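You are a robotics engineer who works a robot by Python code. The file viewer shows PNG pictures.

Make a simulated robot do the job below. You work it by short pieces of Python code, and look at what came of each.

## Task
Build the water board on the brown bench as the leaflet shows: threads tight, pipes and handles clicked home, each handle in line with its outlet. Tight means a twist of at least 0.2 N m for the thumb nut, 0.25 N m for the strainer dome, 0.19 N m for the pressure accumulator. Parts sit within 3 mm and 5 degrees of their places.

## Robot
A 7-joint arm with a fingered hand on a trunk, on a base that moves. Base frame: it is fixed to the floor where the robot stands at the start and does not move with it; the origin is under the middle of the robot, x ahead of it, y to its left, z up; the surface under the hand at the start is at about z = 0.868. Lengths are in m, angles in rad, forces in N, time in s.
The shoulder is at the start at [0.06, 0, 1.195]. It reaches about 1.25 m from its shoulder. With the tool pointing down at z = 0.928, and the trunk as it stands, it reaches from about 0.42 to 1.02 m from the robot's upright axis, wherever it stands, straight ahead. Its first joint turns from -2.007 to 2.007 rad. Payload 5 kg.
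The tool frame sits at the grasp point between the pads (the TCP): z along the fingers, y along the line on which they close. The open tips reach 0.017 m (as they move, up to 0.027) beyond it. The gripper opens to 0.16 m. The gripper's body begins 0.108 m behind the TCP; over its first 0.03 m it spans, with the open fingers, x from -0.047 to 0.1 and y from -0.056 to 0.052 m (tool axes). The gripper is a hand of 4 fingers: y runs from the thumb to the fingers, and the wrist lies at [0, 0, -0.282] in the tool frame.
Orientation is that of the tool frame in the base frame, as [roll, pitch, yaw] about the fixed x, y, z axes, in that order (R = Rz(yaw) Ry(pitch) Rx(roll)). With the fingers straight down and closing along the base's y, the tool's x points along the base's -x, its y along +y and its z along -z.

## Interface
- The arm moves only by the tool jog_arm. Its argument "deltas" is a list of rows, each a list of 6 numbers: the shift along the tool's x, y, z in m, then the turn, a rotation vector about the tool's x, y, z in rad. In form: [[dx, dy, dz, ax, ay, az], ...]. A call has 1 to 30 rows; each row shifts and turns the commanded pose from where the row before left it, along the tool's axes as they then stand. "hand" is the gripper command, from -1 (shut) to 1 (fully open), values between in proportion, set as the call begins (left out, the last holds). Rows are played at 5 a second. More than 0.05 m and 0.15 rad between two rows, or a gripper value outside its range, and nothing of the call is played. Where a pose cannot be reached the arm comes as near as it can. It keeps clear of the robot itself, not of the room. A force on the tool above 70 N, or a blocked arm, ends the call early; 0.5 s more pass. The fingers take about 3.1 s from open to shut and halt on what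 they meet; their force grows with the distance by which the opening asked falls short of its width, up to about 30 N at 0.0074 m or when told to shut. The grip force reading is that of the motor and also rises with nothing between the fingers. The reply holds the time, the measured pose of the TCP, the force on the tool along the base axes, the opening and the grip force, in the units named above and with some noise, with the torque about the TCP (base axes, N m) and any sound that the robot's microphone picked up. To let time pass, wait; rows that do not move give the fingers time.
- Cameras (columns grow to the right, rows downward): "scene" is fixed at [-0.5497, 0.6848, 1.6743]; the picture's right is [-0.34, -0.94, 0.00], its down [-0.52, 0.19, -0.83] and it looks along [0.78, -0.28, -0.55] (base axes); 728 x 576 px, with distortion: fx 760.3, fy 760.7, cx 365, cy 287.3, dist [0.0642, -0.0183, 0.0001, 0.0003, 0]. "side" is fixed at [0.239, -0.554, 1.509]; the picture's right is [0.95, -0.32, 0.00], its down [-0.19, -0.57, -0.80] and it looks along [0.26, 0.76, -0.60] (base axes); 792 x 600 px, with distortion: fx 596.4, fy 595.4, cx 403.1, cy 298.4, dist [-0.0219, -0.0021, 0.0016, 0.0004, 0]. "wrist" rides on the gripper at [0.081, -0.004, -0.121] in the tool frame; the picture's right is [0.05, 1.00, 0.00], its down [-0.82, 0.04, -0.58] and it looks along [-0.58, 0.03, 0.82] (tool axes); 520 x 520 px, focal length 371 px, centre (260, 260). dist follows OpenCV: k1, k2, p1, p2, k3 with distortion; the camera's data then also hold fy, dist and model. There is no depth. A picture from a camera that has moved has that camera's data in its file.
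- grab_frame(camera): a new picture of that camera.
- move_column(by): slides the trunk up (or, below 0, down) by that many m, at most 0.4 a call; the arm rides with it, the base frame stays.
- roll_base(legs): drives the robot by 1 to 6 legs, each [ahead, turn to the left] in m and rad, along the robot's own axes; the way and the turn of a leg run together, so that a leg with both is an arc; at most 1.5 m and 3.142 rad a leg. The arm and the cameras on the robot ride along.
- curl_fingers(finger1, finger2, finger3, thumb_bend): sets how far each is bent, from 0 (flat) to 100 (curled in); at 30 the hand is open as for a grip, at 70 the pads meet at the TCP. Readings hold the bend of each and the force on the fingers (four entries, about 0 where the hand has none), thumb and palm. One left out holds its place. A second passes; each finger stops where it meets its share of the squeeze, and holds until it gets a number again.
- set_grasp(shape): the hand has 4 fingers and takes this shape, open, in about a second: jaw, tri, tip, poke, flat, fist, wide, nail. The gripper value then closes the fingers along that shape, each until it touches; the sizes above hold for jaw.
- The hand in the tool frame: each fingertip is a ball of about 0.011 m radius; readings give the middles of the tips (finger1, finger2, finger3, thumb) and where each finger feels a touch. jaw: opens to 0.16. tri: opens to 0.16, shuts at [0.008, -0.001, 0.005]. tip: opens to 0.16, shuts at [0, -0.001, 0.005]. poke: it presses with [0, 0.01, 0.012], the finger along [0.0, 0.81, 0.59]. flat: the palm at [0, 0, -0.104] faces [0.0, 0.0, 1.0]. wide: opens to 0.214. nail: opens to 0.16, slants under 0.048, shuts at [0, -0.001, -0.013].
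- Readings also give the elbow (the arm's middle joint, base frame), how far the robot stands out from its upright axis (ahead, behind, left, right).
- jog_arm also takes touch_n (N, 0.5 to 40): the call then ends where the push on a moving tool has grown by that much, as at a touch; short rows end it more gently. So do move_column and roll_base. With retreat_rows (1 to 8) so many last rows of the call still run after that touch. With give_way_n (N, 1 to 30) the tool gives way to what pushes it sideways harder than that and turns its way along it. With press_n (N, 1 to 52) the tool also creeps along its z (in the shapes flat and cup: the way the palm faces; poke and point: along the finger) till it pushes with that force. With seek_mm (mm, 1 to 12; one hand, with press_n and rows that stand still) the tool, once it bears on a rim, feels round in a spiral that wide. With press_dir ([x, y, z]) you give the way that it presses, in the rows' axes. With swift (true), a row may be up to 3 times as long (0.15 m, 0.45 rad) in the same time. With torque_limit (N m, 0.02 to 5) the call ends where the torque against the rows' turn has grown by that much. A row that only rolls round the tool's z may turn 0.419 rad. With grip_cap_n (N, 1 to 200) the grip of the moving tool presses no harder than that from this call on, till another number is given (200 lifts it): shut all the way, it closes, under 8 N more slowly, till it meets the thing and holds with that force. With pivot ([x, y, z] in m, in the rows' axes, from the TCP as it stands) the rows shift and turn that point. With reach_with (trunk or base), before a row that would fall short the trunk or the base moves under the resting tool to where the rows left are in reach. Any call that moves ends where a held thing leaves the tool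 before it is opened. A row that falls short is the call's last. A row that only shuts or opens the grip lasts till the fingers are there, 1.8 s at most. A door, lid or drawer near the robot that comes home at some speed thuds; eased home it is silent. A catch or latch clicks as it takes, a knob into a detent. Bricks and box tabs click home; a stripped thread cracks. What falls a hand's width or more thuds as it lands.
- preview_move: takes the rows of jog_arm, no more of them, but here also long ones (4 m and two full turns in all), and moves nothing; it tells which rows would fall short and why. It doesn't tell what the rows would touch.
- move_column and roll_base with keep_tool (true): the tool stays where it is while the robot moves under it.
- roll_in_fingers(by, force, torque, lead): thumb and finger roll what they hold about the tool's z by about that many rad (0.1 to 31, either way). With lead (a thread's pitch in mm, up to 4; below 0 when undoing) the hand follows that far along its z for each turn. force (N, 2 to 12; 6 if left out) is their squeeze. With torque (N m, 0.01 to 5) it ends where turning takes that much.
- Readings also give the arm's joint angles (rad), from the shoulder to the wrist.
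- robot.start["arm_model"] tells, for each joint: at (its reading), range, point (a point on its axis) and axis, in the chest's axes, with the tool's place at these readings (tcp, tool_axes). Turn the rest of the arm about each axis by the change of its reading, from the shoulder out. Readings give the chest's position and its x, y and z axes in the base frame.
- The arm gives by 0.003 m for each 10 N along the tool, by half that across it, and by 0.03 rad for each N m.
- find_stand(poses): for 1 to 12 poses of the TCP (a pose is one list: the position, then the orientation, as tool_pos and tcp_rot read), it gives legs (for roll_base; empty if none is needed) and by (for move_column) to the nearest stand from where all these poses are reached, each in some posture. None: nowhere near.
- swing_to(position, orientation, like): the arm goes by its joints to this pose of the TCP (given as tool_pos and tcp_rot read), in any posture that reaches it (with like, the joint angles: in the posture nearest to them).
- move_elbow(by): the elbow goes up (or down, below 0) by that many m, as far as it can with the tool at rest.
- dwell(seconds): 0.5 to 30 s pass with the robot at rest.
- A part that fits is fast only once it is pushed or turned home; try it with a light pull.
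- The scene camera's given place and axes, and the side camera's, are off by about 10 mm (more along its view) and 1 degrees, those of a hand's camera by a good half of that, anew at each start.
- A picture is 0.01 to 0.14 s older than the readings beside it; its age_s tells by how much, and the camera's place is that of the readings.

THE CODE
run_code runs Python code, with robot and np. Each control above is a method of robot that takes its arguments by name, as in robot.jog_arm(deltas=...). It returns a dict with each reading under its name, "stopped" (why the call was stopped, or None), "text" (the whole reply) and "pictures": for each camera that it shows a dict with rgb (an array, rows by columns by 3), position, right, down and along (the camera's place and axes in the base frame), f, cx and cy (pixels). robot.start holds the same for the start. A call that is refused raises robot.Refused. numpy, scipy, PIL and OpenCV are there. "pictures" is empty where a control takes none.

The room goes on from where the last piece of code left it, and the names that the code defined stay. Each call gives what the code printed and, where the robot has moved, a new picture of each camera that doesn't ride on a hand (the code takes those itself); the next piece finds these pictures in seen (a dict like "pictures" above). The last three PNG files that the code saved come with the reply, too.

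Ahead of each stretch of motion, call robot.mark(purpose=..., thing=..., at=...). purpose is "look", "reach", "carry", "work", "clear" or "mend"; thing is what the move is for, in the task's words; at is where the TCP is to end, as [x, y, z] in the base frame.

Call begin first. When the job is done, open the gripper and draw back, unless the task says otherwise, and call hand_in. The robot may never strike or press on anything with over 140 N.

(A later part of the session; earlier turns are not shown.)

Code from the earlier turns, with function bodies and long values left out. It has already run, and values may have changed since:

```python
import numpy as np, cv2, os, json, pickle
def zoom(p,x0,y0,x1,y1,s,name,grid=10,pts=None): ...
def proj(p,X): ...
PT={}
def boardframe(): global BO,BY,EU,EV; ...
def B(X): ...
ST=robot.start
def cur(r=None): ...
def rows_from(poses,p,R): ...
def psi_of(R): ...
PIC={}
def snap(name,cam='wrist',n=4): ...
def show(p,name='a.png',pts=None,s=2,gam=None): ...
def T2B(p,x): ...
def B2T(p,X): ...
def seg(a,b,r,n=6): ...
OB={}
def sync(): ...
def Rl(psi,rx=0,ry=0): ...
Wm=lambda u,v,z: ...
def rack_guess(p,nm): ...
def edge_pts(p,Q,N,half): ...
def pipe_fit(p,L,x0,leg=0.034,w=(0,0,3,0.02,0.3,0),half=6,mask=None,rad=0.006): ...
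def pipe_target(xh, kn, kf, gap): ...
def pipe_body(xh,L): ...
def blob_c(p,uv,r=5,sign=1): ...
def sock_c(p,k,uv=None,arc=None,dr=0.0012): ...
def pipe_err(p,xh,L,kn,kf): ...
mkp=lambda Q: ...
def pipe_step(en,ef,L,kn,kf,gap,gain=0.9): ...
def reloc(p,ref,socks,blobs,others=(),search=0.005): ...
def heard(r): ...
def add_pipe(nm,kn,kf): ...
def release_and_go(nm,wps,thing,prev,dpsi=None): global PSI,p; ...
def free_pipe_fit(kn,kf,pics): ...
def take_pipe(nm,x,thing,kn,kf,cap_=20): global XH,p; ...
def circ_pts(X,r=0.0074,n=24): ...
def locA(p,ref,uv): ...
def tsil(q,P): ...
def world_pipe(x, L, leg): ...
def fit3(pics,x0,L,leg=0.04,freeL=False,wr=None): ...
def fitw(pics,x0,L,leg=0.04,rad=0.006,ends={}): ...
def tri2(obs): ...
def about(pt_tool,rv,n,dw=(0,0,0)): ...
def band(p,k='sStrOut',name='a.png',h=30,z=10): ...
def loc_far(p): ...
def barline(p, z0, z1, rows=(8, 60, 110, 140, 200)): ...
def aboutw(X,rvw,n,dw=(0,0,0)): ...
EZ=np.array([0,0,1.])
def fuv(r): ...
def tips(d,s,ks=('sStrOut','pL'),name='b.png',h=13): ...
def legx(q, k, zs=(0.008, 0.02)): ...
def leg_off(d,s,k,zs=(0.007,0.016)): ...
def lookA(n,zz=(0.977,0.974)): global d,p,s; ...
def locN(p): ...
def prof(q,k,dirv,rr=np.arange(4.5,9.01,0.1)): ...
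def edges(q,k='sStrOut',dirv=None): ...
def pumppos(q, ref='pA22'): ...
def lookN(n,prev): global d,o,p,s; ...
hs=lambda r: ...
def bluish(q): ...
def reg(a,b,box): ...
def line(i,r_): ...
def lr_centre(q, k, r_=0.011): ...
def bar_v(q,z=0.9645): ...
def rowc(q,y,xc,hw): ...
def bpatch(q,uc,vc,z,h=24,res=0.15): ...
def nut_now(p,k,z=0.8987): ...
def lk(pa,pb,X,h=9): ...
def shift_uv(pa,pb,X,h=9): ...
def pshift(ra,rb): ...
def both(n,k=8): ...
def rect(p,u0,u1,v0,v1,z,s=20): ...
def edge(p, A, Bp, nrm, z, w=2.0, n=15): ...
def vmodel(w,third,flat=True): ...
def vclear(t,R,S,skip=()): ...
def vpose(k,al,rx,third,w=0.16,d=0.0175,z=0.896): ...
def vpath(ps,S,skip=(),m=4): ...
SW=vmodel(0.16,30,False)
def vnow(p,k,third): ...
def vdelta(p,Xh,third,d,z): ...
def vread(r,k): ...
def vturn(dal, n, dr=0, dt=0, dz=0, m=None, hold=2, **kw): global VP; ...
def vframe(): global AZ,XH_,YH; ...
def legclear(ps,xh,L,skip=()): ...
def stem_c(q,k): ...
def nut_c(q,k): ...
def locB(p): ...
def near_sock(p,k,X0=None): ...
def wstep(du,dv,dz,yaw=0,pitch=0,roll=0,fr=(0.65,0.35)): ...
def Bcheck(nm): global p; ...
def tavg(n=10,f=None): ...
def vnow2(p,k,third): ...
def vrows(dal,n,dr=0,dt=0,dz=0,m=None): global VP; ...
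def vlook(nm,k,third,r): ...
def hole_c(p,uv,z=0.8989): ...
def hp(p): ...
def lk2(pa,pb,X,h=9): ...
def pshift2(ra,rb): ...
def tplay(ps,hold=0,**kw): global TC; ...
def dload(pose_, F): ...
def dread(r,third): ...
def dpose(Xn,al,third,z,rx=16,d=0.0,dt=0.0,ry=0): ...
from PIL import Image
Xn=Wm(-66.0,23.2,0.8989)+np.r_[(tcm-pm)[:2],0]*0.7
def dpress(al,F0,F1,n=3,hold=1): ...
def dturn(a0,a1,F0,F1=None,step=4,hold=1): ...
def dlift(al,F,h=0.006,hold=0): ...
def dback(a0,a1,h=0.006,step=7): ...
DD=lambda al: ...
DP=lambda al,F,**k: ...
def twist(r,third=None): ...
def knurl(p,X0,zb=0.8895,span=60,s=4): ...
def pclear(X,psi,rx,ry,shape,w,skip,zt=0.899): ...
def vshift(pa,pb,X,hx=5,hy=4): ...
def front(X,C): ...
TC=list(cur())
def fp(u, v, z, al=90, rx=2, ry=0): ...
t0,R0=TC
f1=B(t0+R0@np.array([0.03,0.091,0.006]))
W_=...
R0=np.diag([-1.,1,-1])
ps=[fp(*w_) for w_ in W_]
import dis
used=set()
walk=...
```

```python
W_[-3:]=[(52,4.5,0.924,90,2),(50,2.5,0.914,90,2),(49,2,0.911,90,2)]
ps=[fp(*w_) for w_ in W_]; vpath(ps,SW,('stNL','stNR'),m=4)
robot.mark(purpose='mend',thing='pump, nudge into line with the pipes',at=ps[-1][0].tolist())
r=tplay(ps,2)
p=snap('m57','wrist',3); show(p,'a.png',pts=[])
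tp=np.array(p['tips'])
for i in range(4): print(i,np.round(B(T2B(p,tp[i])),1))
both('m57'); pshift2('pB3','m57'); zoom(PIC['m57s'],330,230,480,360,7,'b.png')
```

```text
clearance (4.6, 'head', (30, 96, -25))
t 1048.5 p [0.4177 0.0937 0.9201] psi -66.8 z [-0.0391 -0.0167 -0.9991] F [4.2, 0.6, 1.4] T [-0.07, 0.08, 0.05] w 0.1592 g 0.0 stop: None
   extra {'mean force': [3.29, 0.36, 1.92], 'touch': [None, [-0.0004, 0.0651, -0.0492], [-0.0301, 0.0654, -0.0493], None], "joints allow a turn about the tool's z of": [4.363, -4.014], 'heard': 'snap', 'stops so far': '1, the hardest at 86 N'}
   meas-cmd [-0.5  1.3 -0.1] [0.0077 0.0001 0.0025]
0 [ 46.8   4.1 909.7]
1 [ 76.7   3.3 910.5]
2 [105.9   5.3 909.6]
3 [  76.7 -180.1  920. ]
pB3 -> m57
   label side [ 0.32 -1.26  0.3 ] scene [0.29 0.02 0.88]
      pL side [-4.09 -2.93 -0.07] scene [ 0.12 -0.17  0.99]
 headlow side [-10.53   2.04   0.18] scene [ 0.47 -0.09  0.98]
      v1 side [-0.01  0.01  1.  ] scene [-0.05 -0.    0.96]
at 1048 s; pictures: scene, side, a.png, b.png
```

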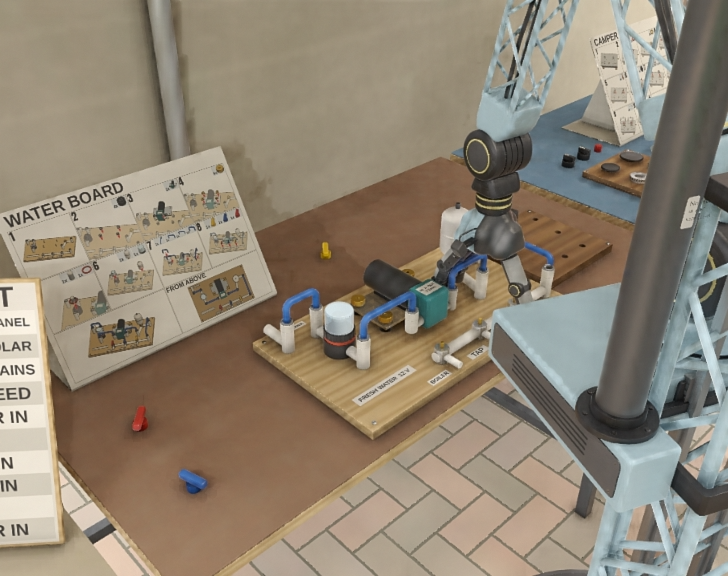

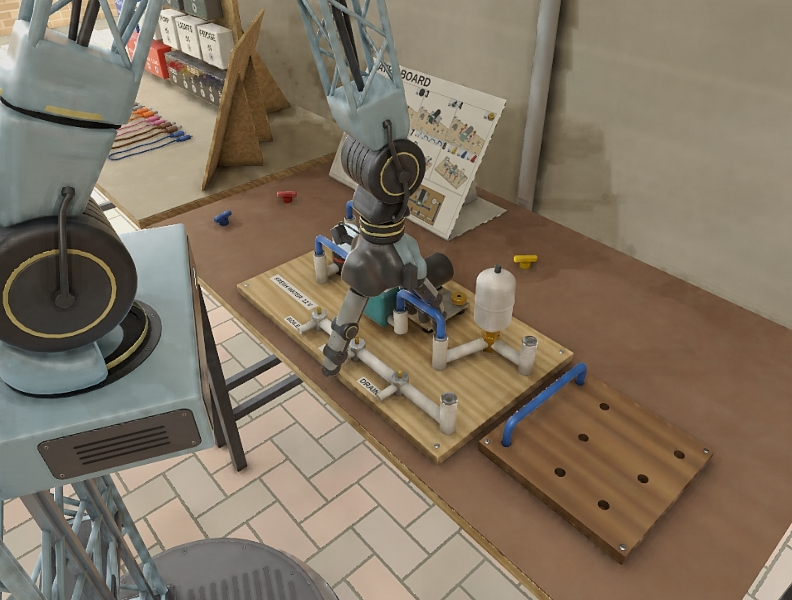

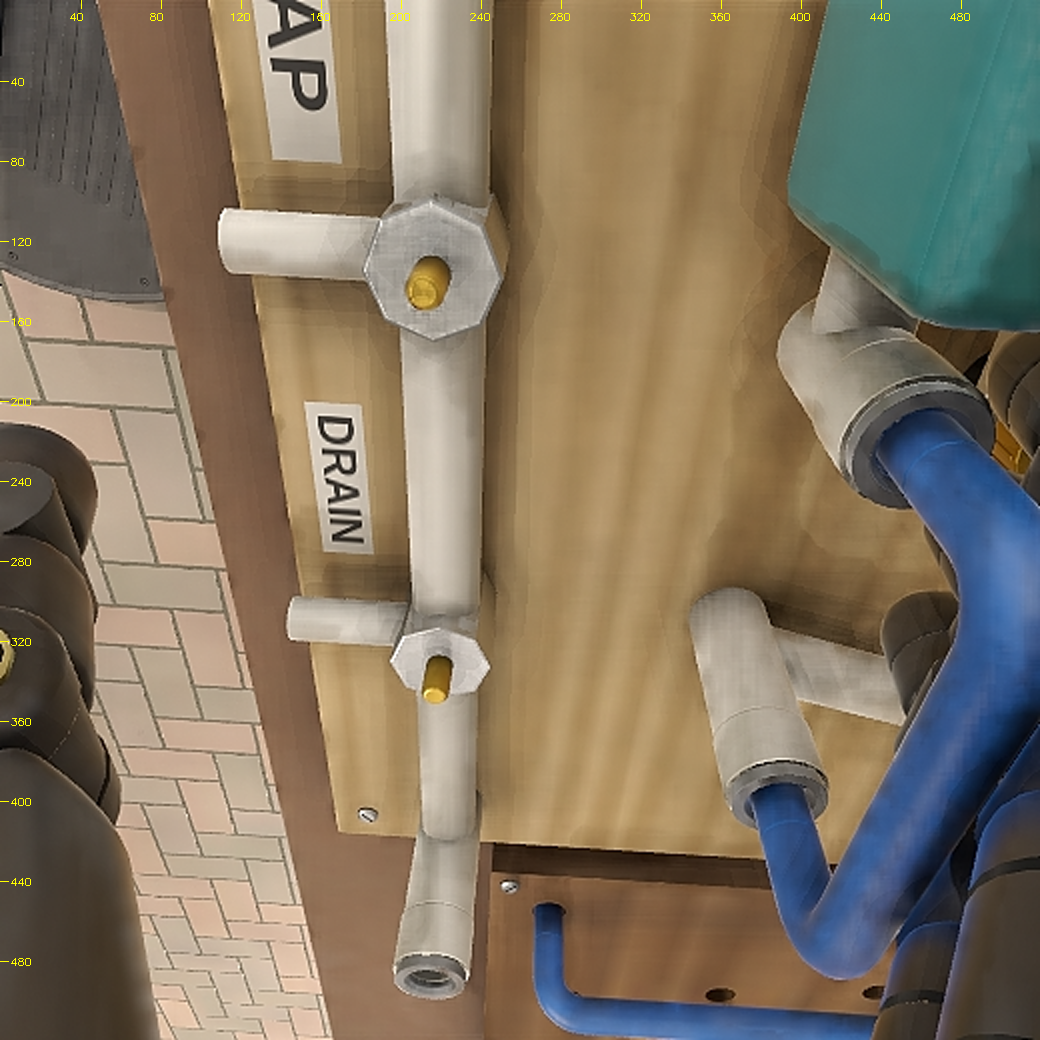

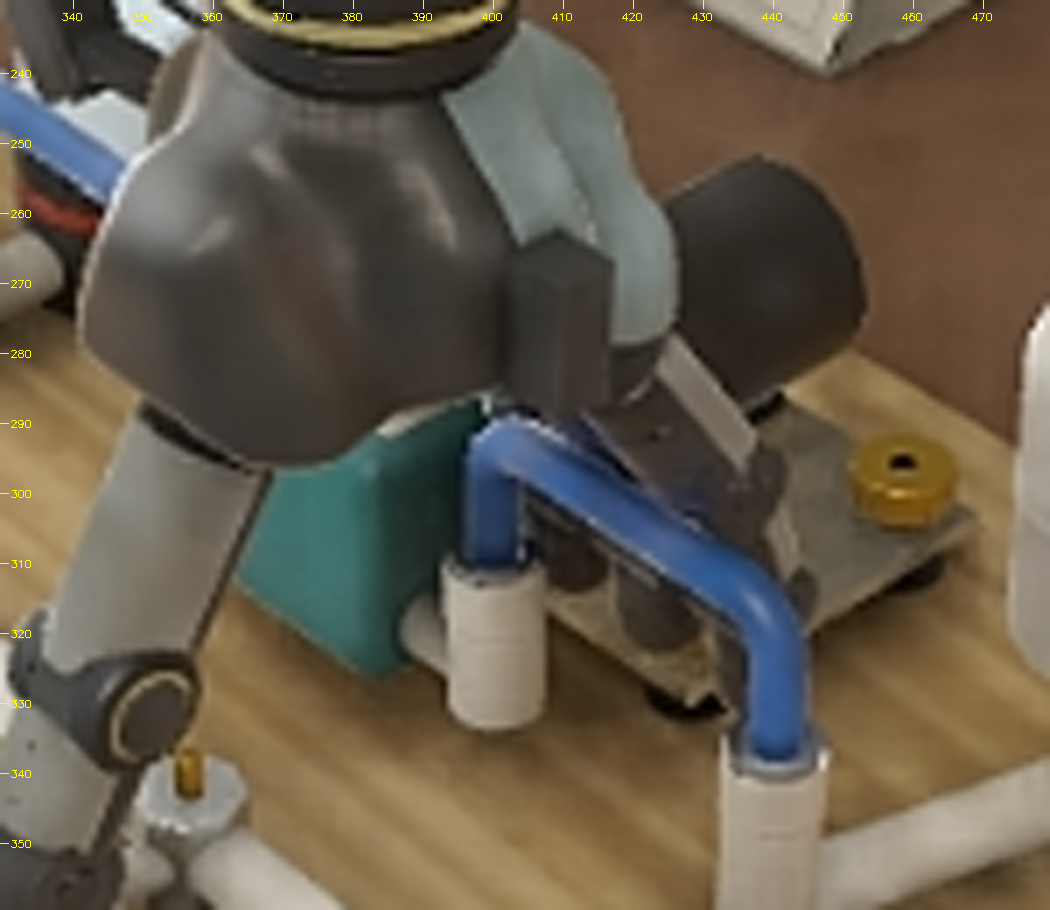

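```python
def pr(r): 
    F=np.array(r.get('mean force',r['wrist_force'])); print('Fu %.1f Fv %.1f Fz %.1f'%(F@EU,F@EV,F[2]),r['finger forces'],r.get('touch'),r.get('heard'))
r=tplay([fp(49,6,0.9125),fp(47,9,0.913),fp(44.5,9,0.913),fp(42.5,9,0.913)],3,show=False); pr(r)
def pm(n):
    snap(n+'c','scene',10); o=[lk2(PIC['pB3c'],PIC[n+'c'],X) for X in (Wm(0,-19,0.947),PT['pL']-EZ*0.025,Wm(-31,-44,0.890),Wm(-80,8,0.884),PT['v1']-EZ*0.006)]; print(*o)
pm('m58')
```

```text
Fu 0.2 Fv 0.2 Fz -0.2 [0.0, 0.0, 0.0, 0.0, 0.0, 0.0] None pop
[0.38 0.14 0.89] [ 0.1  -0.16  0.99] [ 0.45 -0.06  0.99] [ 0.14 -0.1   0.98] [-0.08 -0.    0.95]
at 1050 s; pictures: scene, side
```

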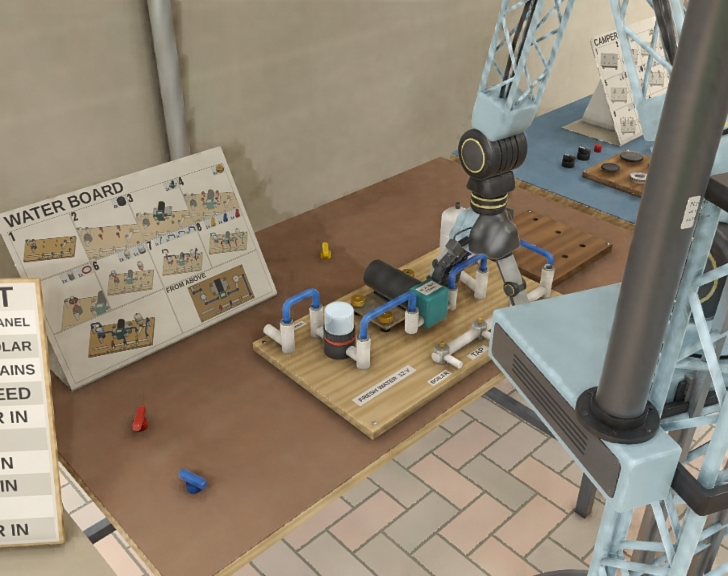

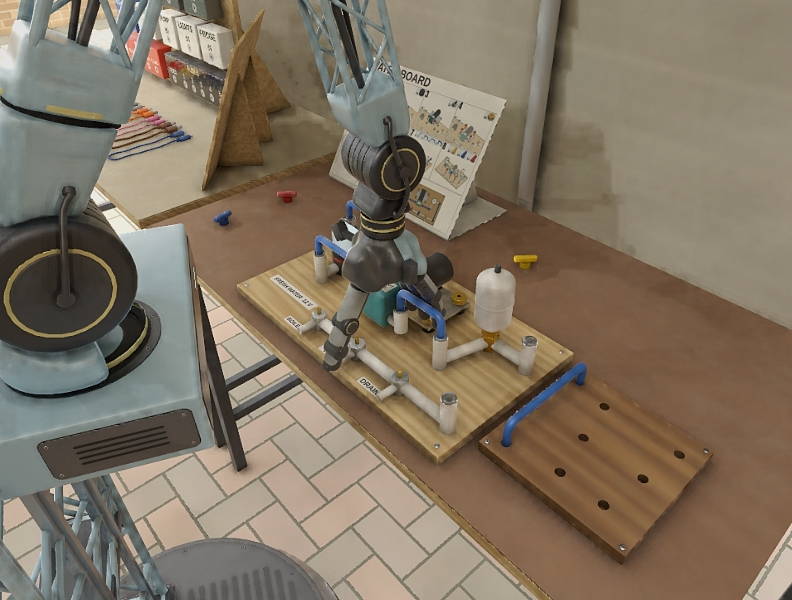

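```python
UU=42.5
r=tplay([fp(41,9,0.913),fp(39.5,9,0.913),fp(38,9,0.913)],3,show=False); pr(r); UU=38; pm('m59')
```

```text
Fu 7.6 Fv -0.9 Fz 1.5 [0.0, 0.1, 0.0, 0.0, 0.1, 0.1] None None
[0.37 0.16 0.9 ] [ 0.01 -0.15  0.99] [ 0.37 -0.07  0.99] [ 0.11 -0.1   0.98] [-0.06  0.01  0.95]
at 1051 s; pictures: scene, side
```

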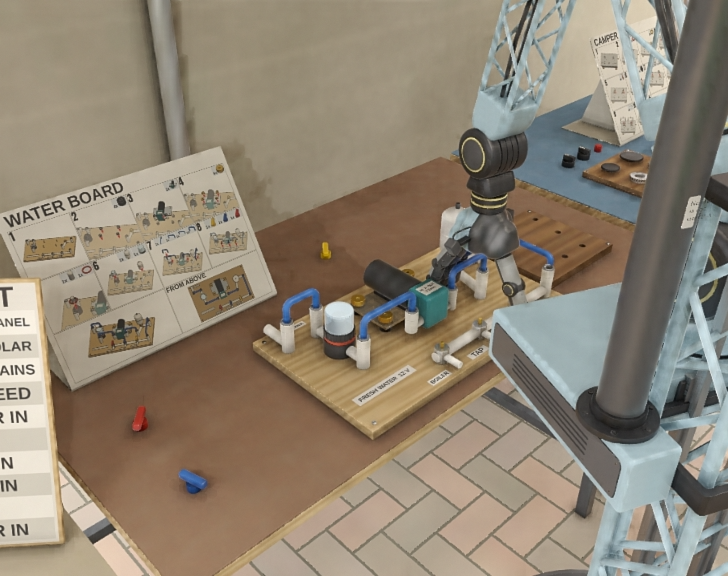

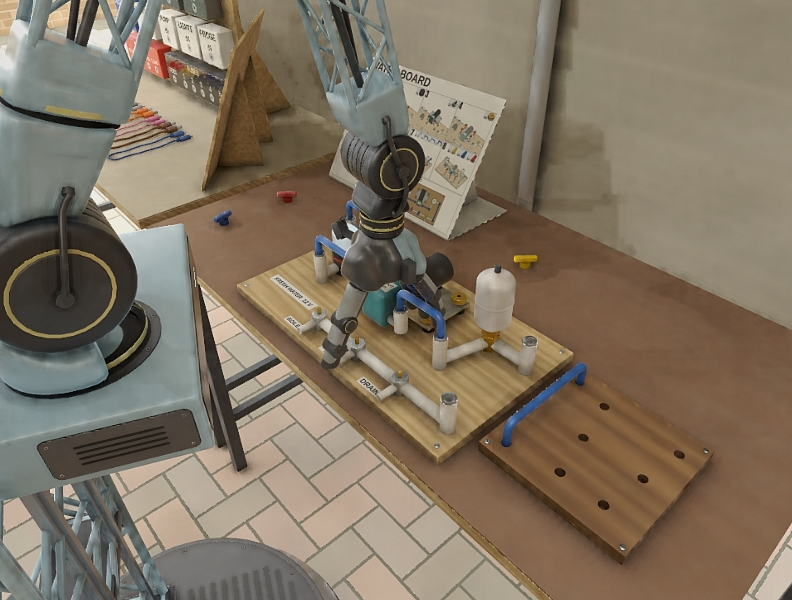

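```python
def pm(n,ref='m58'):
    snap(n+'c','scene',10); o=[lk2(PIC[ref+'c'],PIC[n+'c'],X) for X in (Wm(0,-19,0.947),PT['pL']-EZ*0.025,Wm(-31,-44,0.890),Wm(-80,8,0.884),Wm(-80,108,0.884),PT['v1']-EZ*0.006)]; print(*o)
r=tplay([fp(36.7,10,0.913),fp(35.3,11,0.913)],3,show=False); pr(r); pm('m60')
```

```text
Fu 11.3 Fv -3.0 Fz 4.7 [0.1, 0.0, 0.0, 0.0, 0.0, 0.0] None None
[-0.53  0.06  0.97] [-0.31  0.27  0.98] [-0.63  0.02  0.98] [-0.33  0.1   0.99] [0.02 0.03 1.  ] [0.01 0.01 1.  ]
at 1052 s; pictures: scene, side
```

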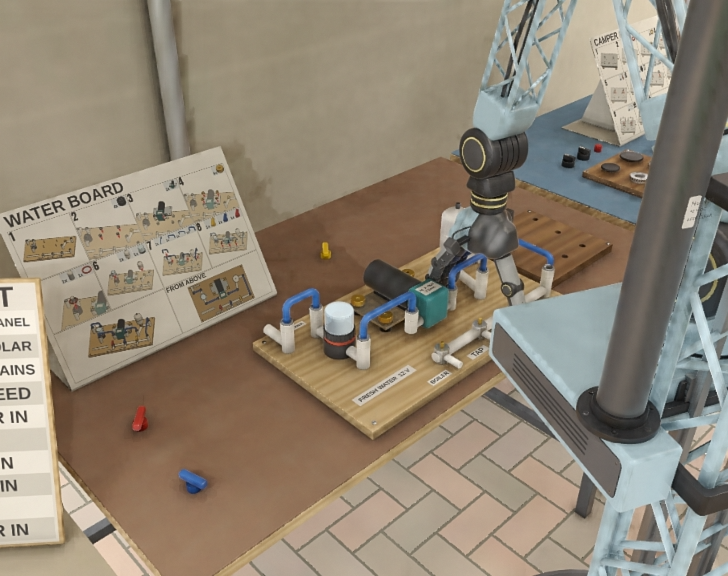

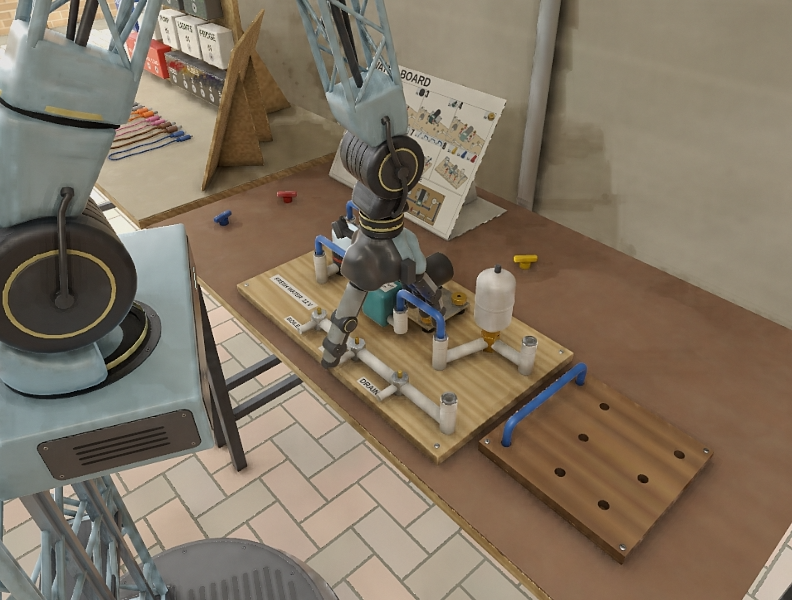

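```python
pm('m61')
r=tplay([fp(34.8,11.5,0.913)],2,show=False); pr(r); pm('m62')
r=tplay([fp(40,11,0.9135),fp(46,13,0.915),fp(50,20,0.917)],2,show=False); pr(r); pm('m63')
p=snap('m63','wrist',3); show(p,'a.png',pts=[])
```

```text
[-0.53  0.06  0.97] [-0.32  0.26  0.98] [-0.64  0.01  0.98] [-0.33  0.1   0.99] [0.01 0.01 1.  ] [0.02 0.01 1.  ]
Fu 12.1 Fv -3.1 Fz 5.0 [0.1, 0.0, 0.0, 0.0, 0.0, 0.0] None None
[-0.72  0.17  0.94] [-0.96  0.36  0.98] [-1.08  0.16  0.95] [-0.4   0.25  0.98] [-0.01 -0.    0.99] [0.03 0.03 0.99]
Fu 0.4 Fv -0.0 Fz 0.2 [0.0, 0.1, 0.1, 0.1, 0.1, 0.0] None None
[-0.61 -0.09  0.95] [-1.01  0.26  0.98] [-1.06  0.13  0.96] [-0.41  0.38  0.98] [0.06 0.01 0.96] [0.07 0.05 0.99]
at 1054 s; pictures: scene, side, a.png
```

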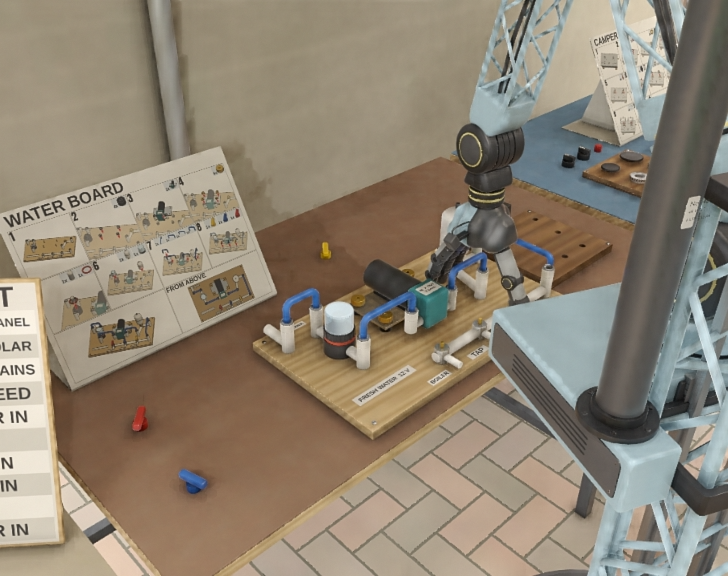

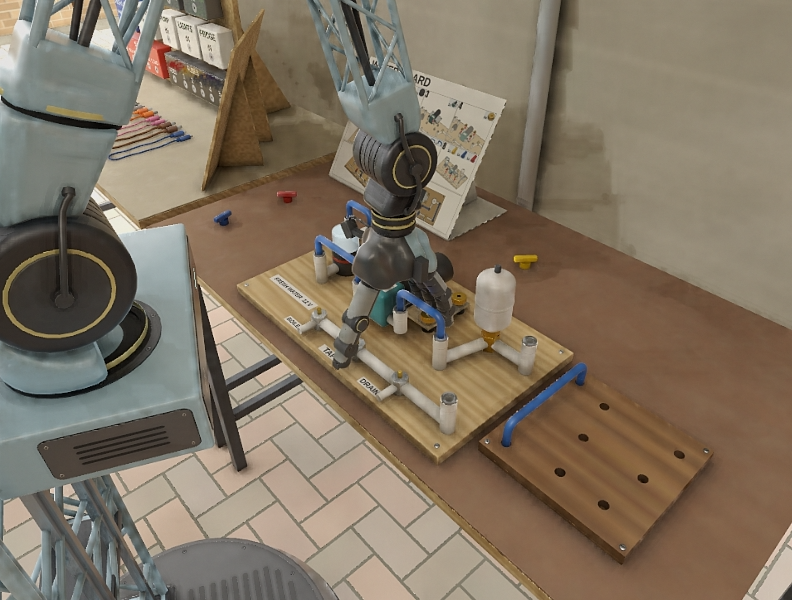

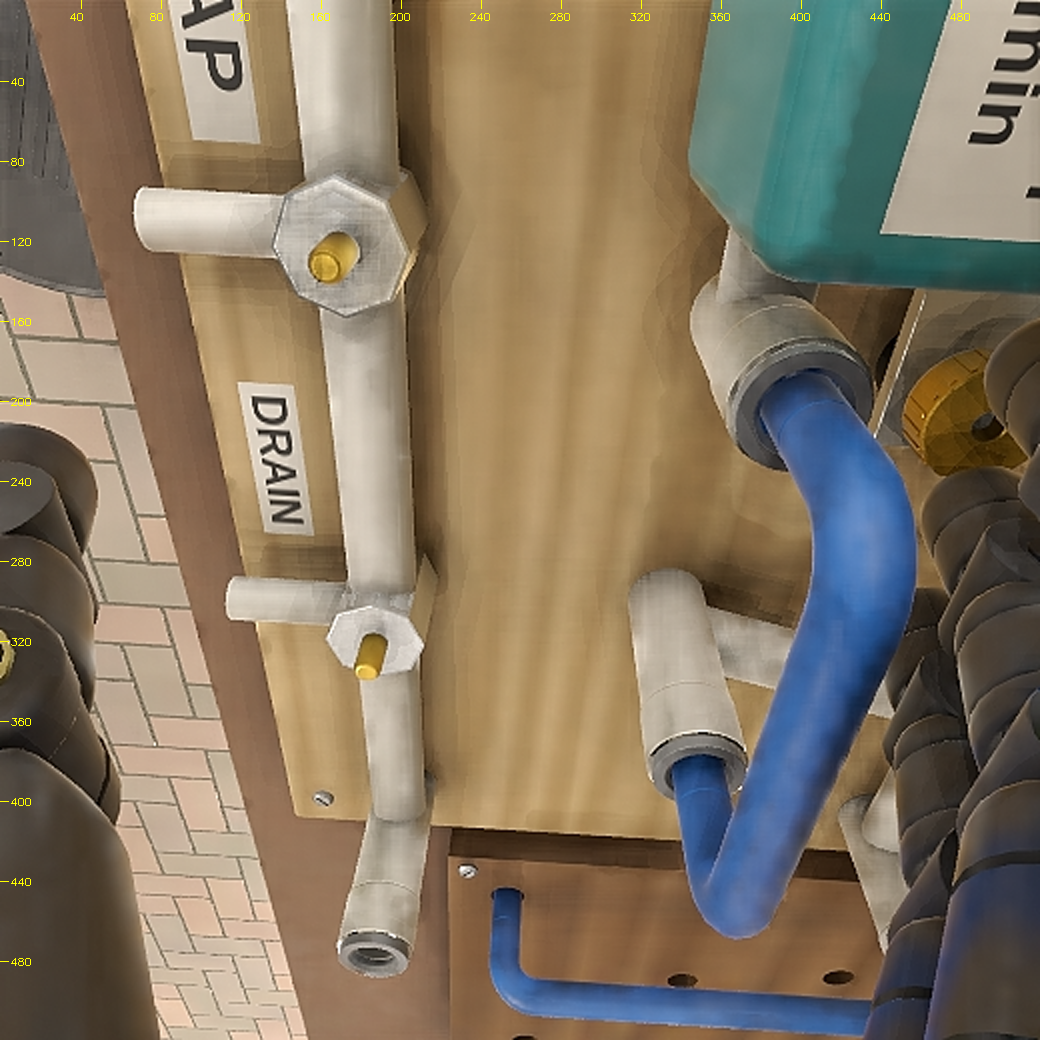

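```python
p=PIC['m63']
X2,E=hole_c(p,(493,212)); print('hole',np.round(B(X2),2))
im,ph,Xk,a_,res_=knurl(p,X2); print('rim',np.round(B(Xk),2),ph,res_)
u_=proj(p,X2); zoom(p,u_[0]-60,u_[1]-50,u_[0]+40,u_[1]+50,9,'b.png',pts=list(E))
tp=np.array(p['tips'])
for i in range(4): print(i,np.round(B(T2B(p,tp[i])),1))
tcm=TC[0]+TC[1]@np.array([0.015,0.091,0.006]); pm_=T2B(p,[0.015,0.091,0.006]); print(np.round(B(tcm),1),np.round(B(pm_),1))
SW2=np.r_[SW,np.array([q for x_ in (-34,-26,-4,4,26,34) for q in seg((x_,38,-80),(x_,70,-53),6,6)+seg((x_,70,-53),(x_,86,-25),6,5)])]
Xn=Wm(66,22.5,0.8989); TH=-30; DK={'ry':-1.0,'rx':0.5}; DD=lambda al:0.003
for al in (130,125,110,90,80,75,70): print(al,vclear(*DP(al,0),SW2,('stNR',)),vclear(*DP(al,0),SW2,[k for k in OB if k!='pipeB']),vclear(*DP(al,0),SW2[SW2[:,1]<-50],()))
```

```text
hole [ 66.28  23.72 898.9 ]
rim [ 66.66  23.9  889.5 ] 10.642033957799526 9.368655862288834e-05
0 [ 50.3  21.4 914.5]
1 [ 79.9  20.1 913.4]
2 [109.8  20.9 913.9]
3 [  80.1 -162.8  924.5]
[ 65.  20. 917.] [ 65.   21.5 914.6]
130 (7.4, 'man', (0, -93, 4)) (8.0, 'pipeB', (34, 57, -64)) (7.4, 'man', (0, -93, 4))
125 (7.8, 'pipeB', (34, 57, -64)) (7.8, 'pipeB', (34, 57, -64)) (9.4, 'man', (0, -93, 4))
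110 (8.3, 'motor', (30, 98, -16)) (8.5, 'pipeB', (34, 57, -64)) (10.5, 'v3o', (0, -93, 4))
90 (10.8, 'motor', (30, 98, -16)) (12.1, 'pipeB', (26, 51, -69)) (30.7, 'board', (0, -93, 4))
80 (7.7, 'pipeB', (-34, 57, -64)) (7.7, 'pipeB', (-34, 57, -64)) (13.8, 'v2o', (0, -93, 4))
75 (5.6, 'pipeB', (-34, 64, -58)) (5.6, 'pipeB', (-34, 64, -58)) (12.3, 'v2o', (0, -93, 4))
70 (3.1, 'pipeB', (-34, 64, -58)) (3.1, 'pipeB', (-34, 64, -58)) (17.7, 'v2o', (0, -93, 4))
at 1054 s; pictures: b.png
```

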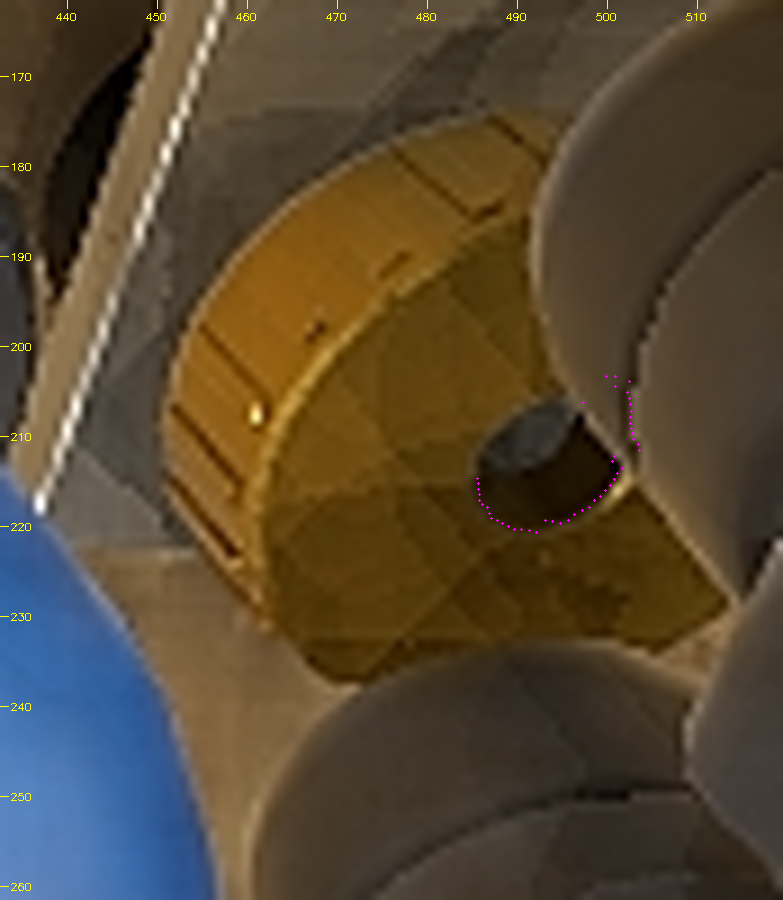

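```python
TC=[TC[0]-EZ*0.002,TC[1]]
Xn=Wm(66.2,22.0,0.8989)
ps=[(DP(al,0,rx=rx_)[0]+EZ*h_,DP(al,0,rx=rx_)[1]) for al,rx_,h_ in ((95,2,0.0065),(102,1.5,0.0065),(109,1,0.0065),(116,0.5,0.006),(122,0.5,0.005),(126,0.5,0.003))]
vpath(ps,SW2,('stNR',),m=4); print(np.round(np.abs(np.array(rows_from(ps,*TC))).max(0),4))
robot.mark(purpose='work',thing='near-right thumb nut',at=DP(76,0)[0].tolist())
r=tplay(ps+[DP(126,0),DP(126,4),DP(126,7)],1,show=False); dread(r,TH)
def okc(r,third=None):
    third=TH if third is None else third
    tc=r.get('touch') or [None]*4; ii=(0,1) if third<0 else (1,2)
    return all(tc[i] is not None and 0.083<tc[i][1]<0.0945 and tc[i][2]>0.008 for i in ii) and all(tc[i] is None for i in range(4) if i not in ii)
if okc(r):
    r=dturn(126,101,7,hold=1)
    if okc(r): r=dturn(101,76,7,hold=3); dlift(76,7); AL=76
    else: dlift(101,7); AL=101
else: dlift(126,7); AL=126
p=snap('m64','wrist',3); show(p,'a.png',pts=[]); print(AL)
```

```text
clearance (8.8, 'head', (30, 96, -25))
[0.0106 0.0066 0.0021 0.0108 0.0205 0.1221]
al 126 tilt 0.9 Frad -1.1 Ftan -0.3 Fz 8.8 twist [0.041, 0.041] [3.8, 5.0, 0.0] tip y [90.9 91.2] touch [[27.1, 90.2, 14.3], [3.1, 91.5, 14.4]] z 0.9070 []
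al 102 tilt 1.0 Frad 1.9 Ftan 0.4 Fz 7.3 twist [0.061, 0.061] [3.3, 4.3, 0.1] tip y [90.4 91.2] touch [[25.1, 88.6, 14.0], [2.0, 91.6, 13.9]] z 0.9059 []
al 76 tilt 0.8 Frad 1.9 Ftan 0.1 Fz 7.5 twist [0.084, 0.035] [1.6, 7.1, 0.1] tip y [91.  89.5] touch [[25.4, 90.2, 13.9], [2.0, 88.7, 13.4]] z 0.9081 []
al 76 tilt 1.0 Frad -0.5 Ftan 0.1 Fz 0.9 twist [-0.024, -0.024] [0.0, 0.1, 0.1] tip y [90.1 86.9] touch [None, None] z 0.9145 []
76
at 1062 s; pictures: scene, side, a.png
```

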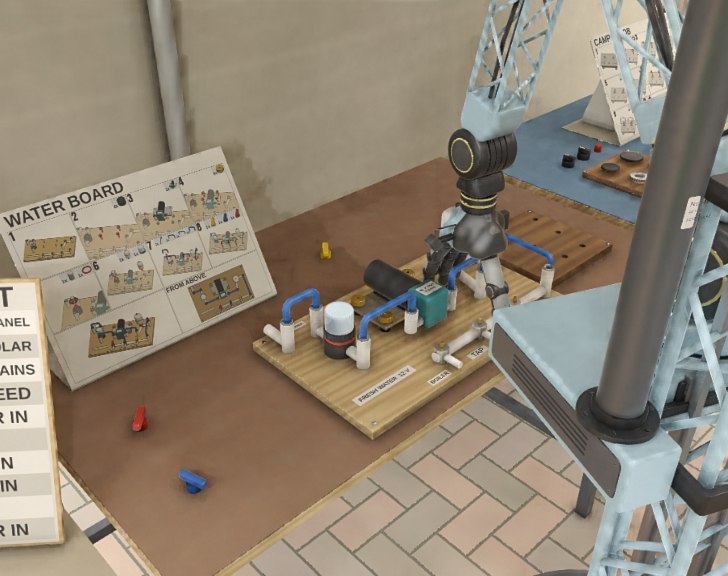

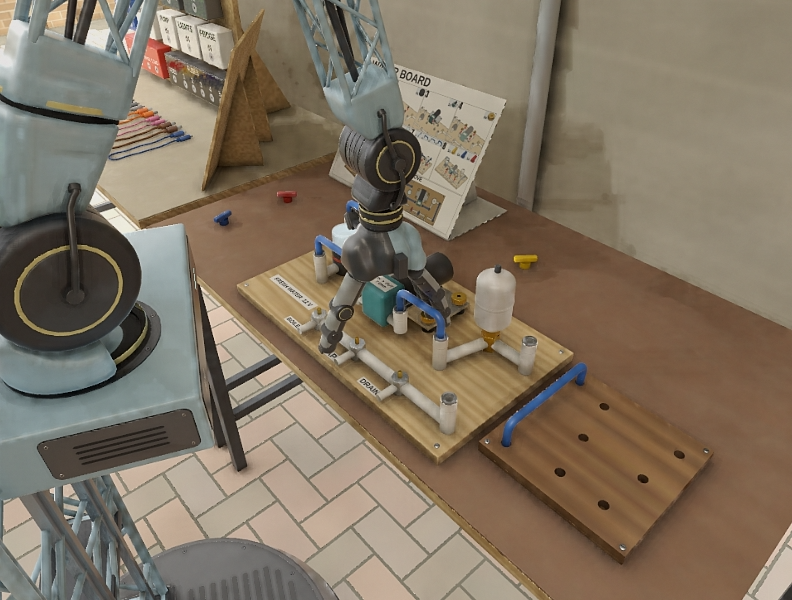

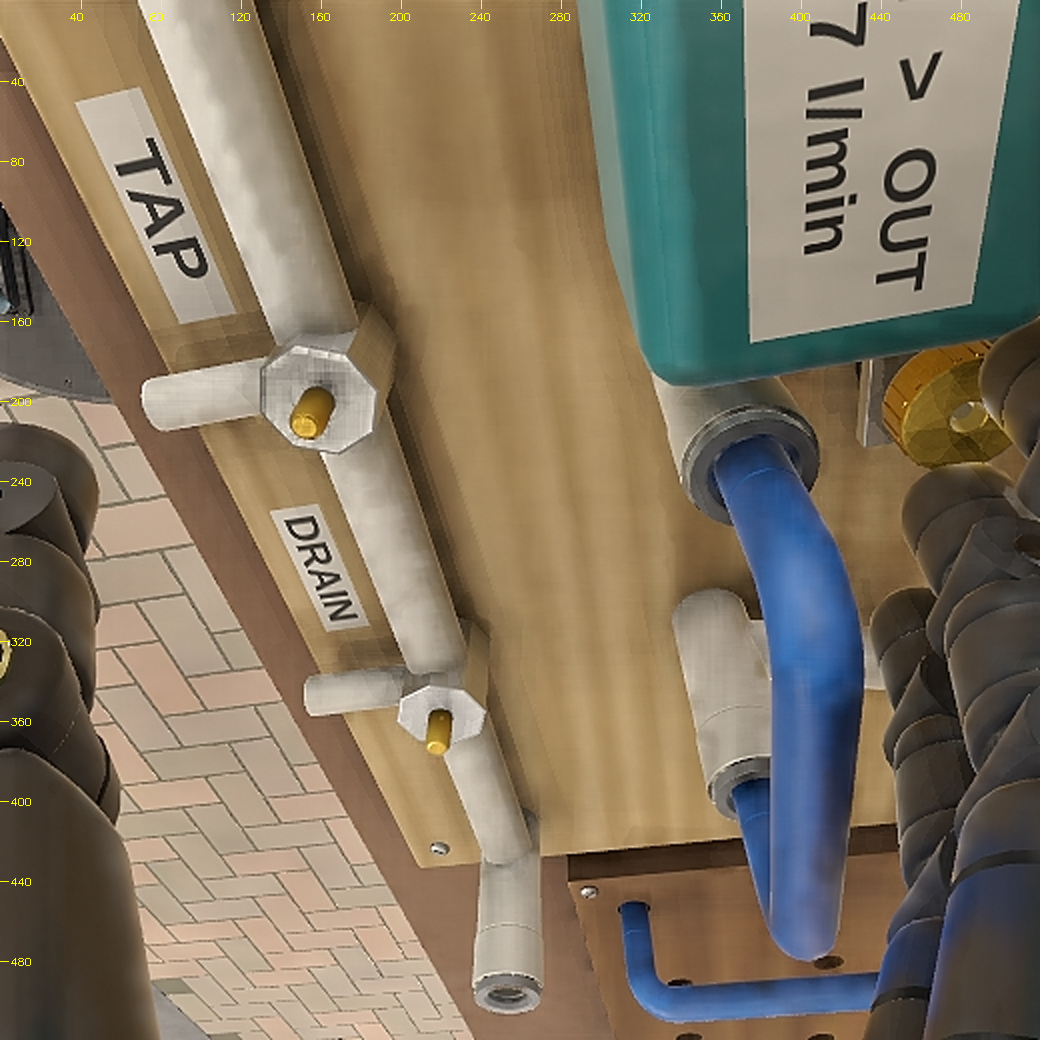

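```python
p=PIC['m64']
X2,E=hole_c(p,(483,208)); print('hole',np.round(B(X2),2))
im,ph,Xk,a_,res_=knurl(p,X2); print('rim',np.round(B(Xk),2),ph,res_)
im0,ph0,*_=knurl(PIC['m63'],X2); print(ph0)
print('nut in tool',np.round(B2T(p,X2)*1000,1),np.round(np.array(p['tips'])*1000,1))
u_=proj(p,X2); zoom(p,u_[0]-60,u_[1]-50,u_[0]+40,u_[1]+50,9,'b.png',pts=list(E))
ims=[im0[:120,:480],im[:120,:480]]
for n in ('m13','m14','m15'):
    try:
        i2,ph2,Xk2,a2,res2=knurl(PIC[n],X2); print(n,ph2,np.round(B(Xk2),1),a2,res2); ims.append(i2[:120,:480])
    except Exception as e: print(n,e)
Image.fromarray(cv2.resize(np.vstack(ims),None,fx=2,fy=1.5)).save('a.png')
```

```text
hole [ 64.28  22.75 898.9 ]
rim [ 65.78  22.77 889.5 ] 16.739449229578423 0.00017816597776102328
11.104563313542684
nut in tool [16.  89.  22.1] [[ 29.8  90.1   5.7]
 [ -0.1  86.9   8.1]
 [-29.8  90.4   6.6]
 [ -0.2 -92.4   4.6]]
m13 5.551918248425745 [ 66.8  23.4 889.5] 85.80354534019662 7.970434706368237e-05
m14 5.76398464702764 [ 68.   23.  889.5] 90.21424326606191 9.976344290983739e-05
m15 4.713639281717116 [ 67.1  23.7 889.5] 91.53616146617718 7.788387603075049e-05
at 1062 s; pictures: b.png, a.png
```

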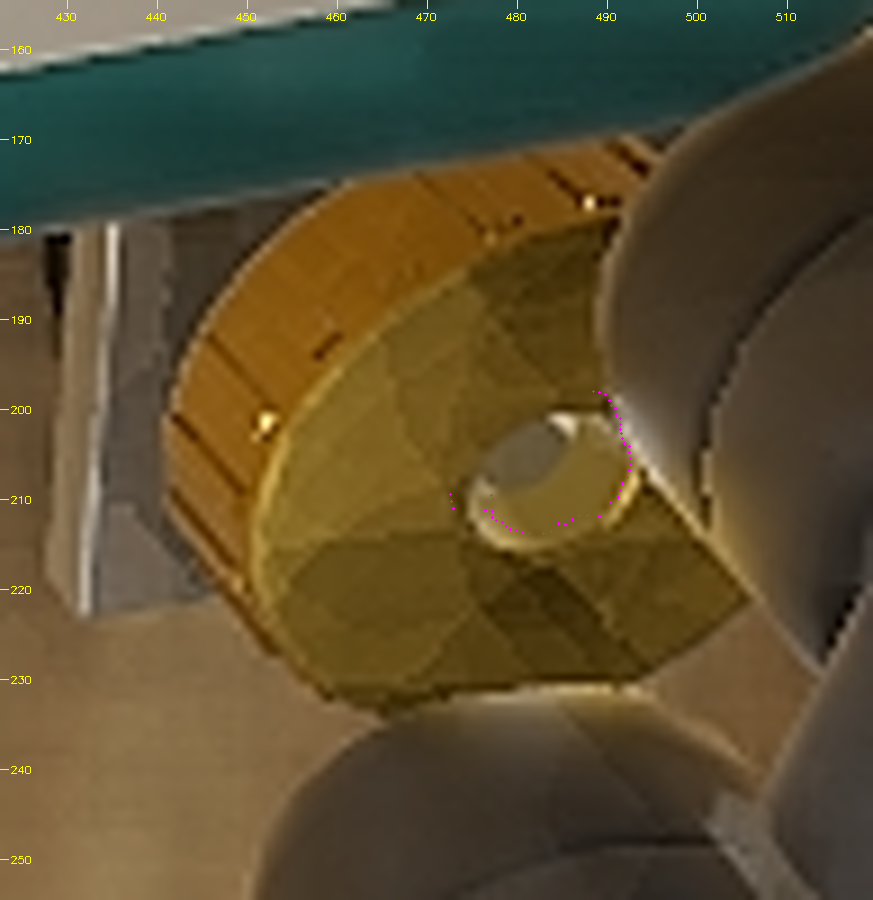

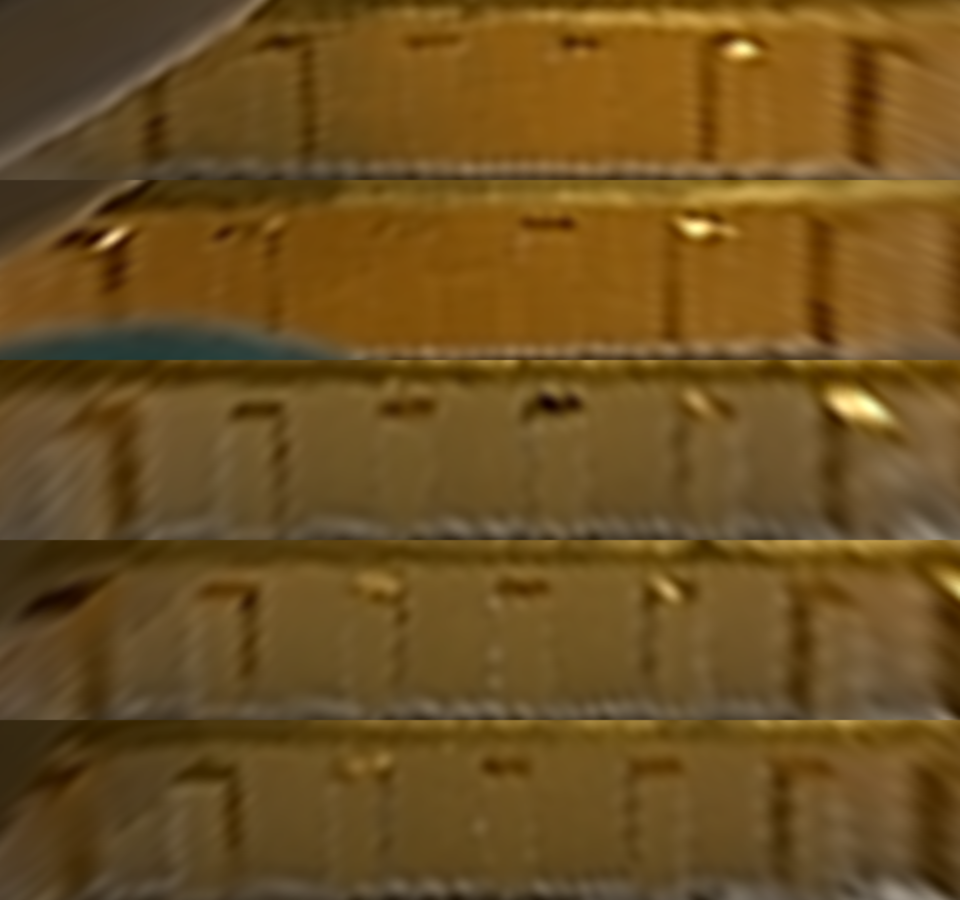

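```python
DD=lambda al:0.0035; DK={'ry':-0.5,'rx':0.5}
def dstroke(a0,a1,F,mids=(),lim=9,h=0.006):
    global AL
    r=tplay(dback(AL,a0,h)+[DP(a0,0),DP(a0,F*0.5),DP(a0,F)],1,show=False); dread(r,TH); AL=a0; tw=0
    for a_ in list(mids)+[a1]:
        if not okc(r) or tw>lim: break
        r=dturn(AL,a_,F,hold=3); AL=a_; tw=twist(r)
    dlift(AL,F); return tw
tw=dstroke(126,76,11,mids=(101,),lim=0.1)
p=snap('m65','wrist',3); print(AL,tw,knurl(p,Wm(66,23,0))[1:3])
```

```text
al 126 tilt 1.0 Frad -5.4 Ftan 0.8 Fz 15.6 twist [-0.03, -0.03] [4.7, 10.5, 0.0] tip y [91.  92.1] touch [[25.5, 90.9, 12.7], [1.7, 92.0, 14.3]] z 0.9068 []
al 102 tilt 0.8 Frad -0.6 Ftan 1.1 Fz 14.0 twist [0.036, 0.003] [3.1, 10.9, 0.0] tip y [91.4 92.1] touch [[24.4, 89.7, 13.1], [0.8, 91.9, 13.1]] z 0.9064 []
al 76 tilt 0.7 Frad 5.7 Ftan 2.4 Fz 12.4 twist [0.037, 0.004] [5.9, 9.6, 0.0] tip y [90.6 90.8] touch [[25.9, 89.0, 13.4], [2.6, 88.9, 12.8]] z 0.9055 []
al 76 tilt 1.0 Frad 0.3 Ftan 0.4 Fz 0.3 twist [-0.017, -0.017] [0.0, 0.1, 0.0] tip y [90.6 79.9] touch [None, None] z 0.9119 []
76 0.004164720817662337 (np.float64(13.553765317470216), array([0.516 , 0.147 , 0.8895]))
at 1070 s; pictures: scene, side
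```

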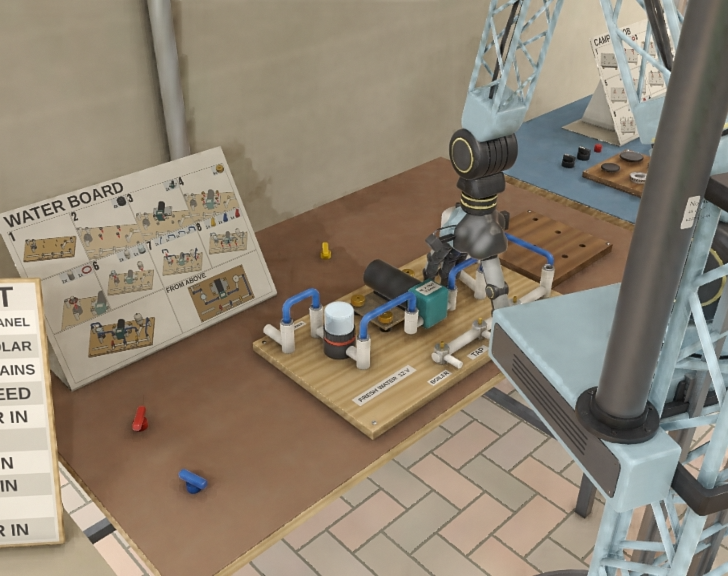

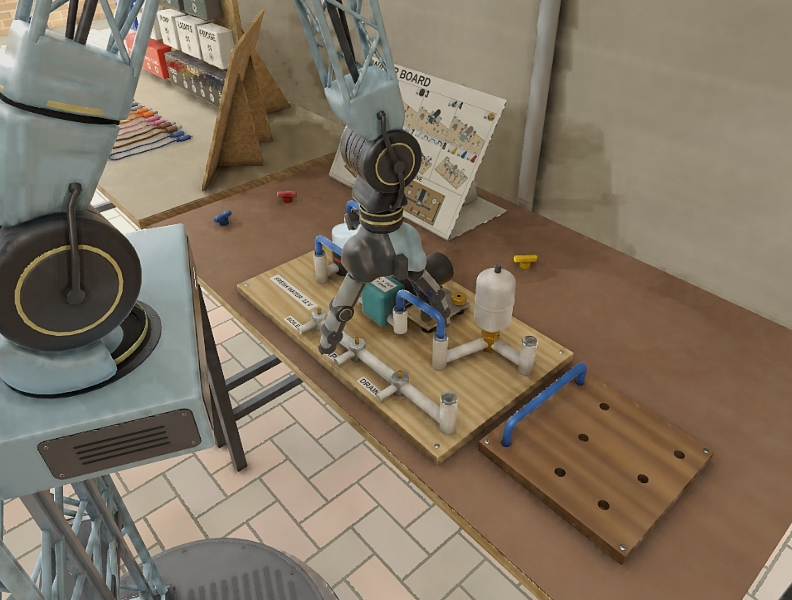

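```python
p2=snap('m66','wrist',3)
I=np.hstack([zoom(PIC[n],400,140,520,320,4,None) for n in ('m64','m65','m66')]); Image.fromarray(I).save('a.png')
print(ST['text'])
```

```text
time: 1070.3
tool_pos: [0.4303, 0.1191, 0.9218]
tcp_rot: [-3.124, 0.008, 1.737]
wrist_force: [0.2, 0.4, 0.3]
ft_torque: [0.02, 0.05, 0.01]
gripper_width: 0.1594
grip_force: 0.0
shape: jaw
bend: [30.0, 35.0, 30.0, 29.0]
finger forces: [0.0, 0.1, 0.0, 0.0, 0.0, 0.0]
fingertips: [[0.0295, 0.0906, 0.0061], [0.0002, 0.0799, 0.0104], [-0.0298, 0.0904, 0.0066], [0.0003, -0.0932, 0.0053]]
joint angles: [-0.421, 0.408, -0.115, 2.484, 0.152, 0.272, 0.002]
elbow: [0.2773, 0.0922, 1.6386]
joints allow a turn about the tool's z of: [4.014, -4.363]
trunk travel left (down, up): [-0.553, 0.437]
robot x, y, heading: [0.0012, 0.0024, -0.004]
stands out: [0.537, 0.31, 0.35, 0.35]
chest position: [0.0, 0.0011, 1.1971]
chest axes: [[1.0, 0.0001, -0.0004], [-0.0001, 1.0, -0.0002], [0.0004, 0.0002, 1.0]]
stops so far: 1, the hardest at 86 N
at 1070 s; pictures: a.png
```

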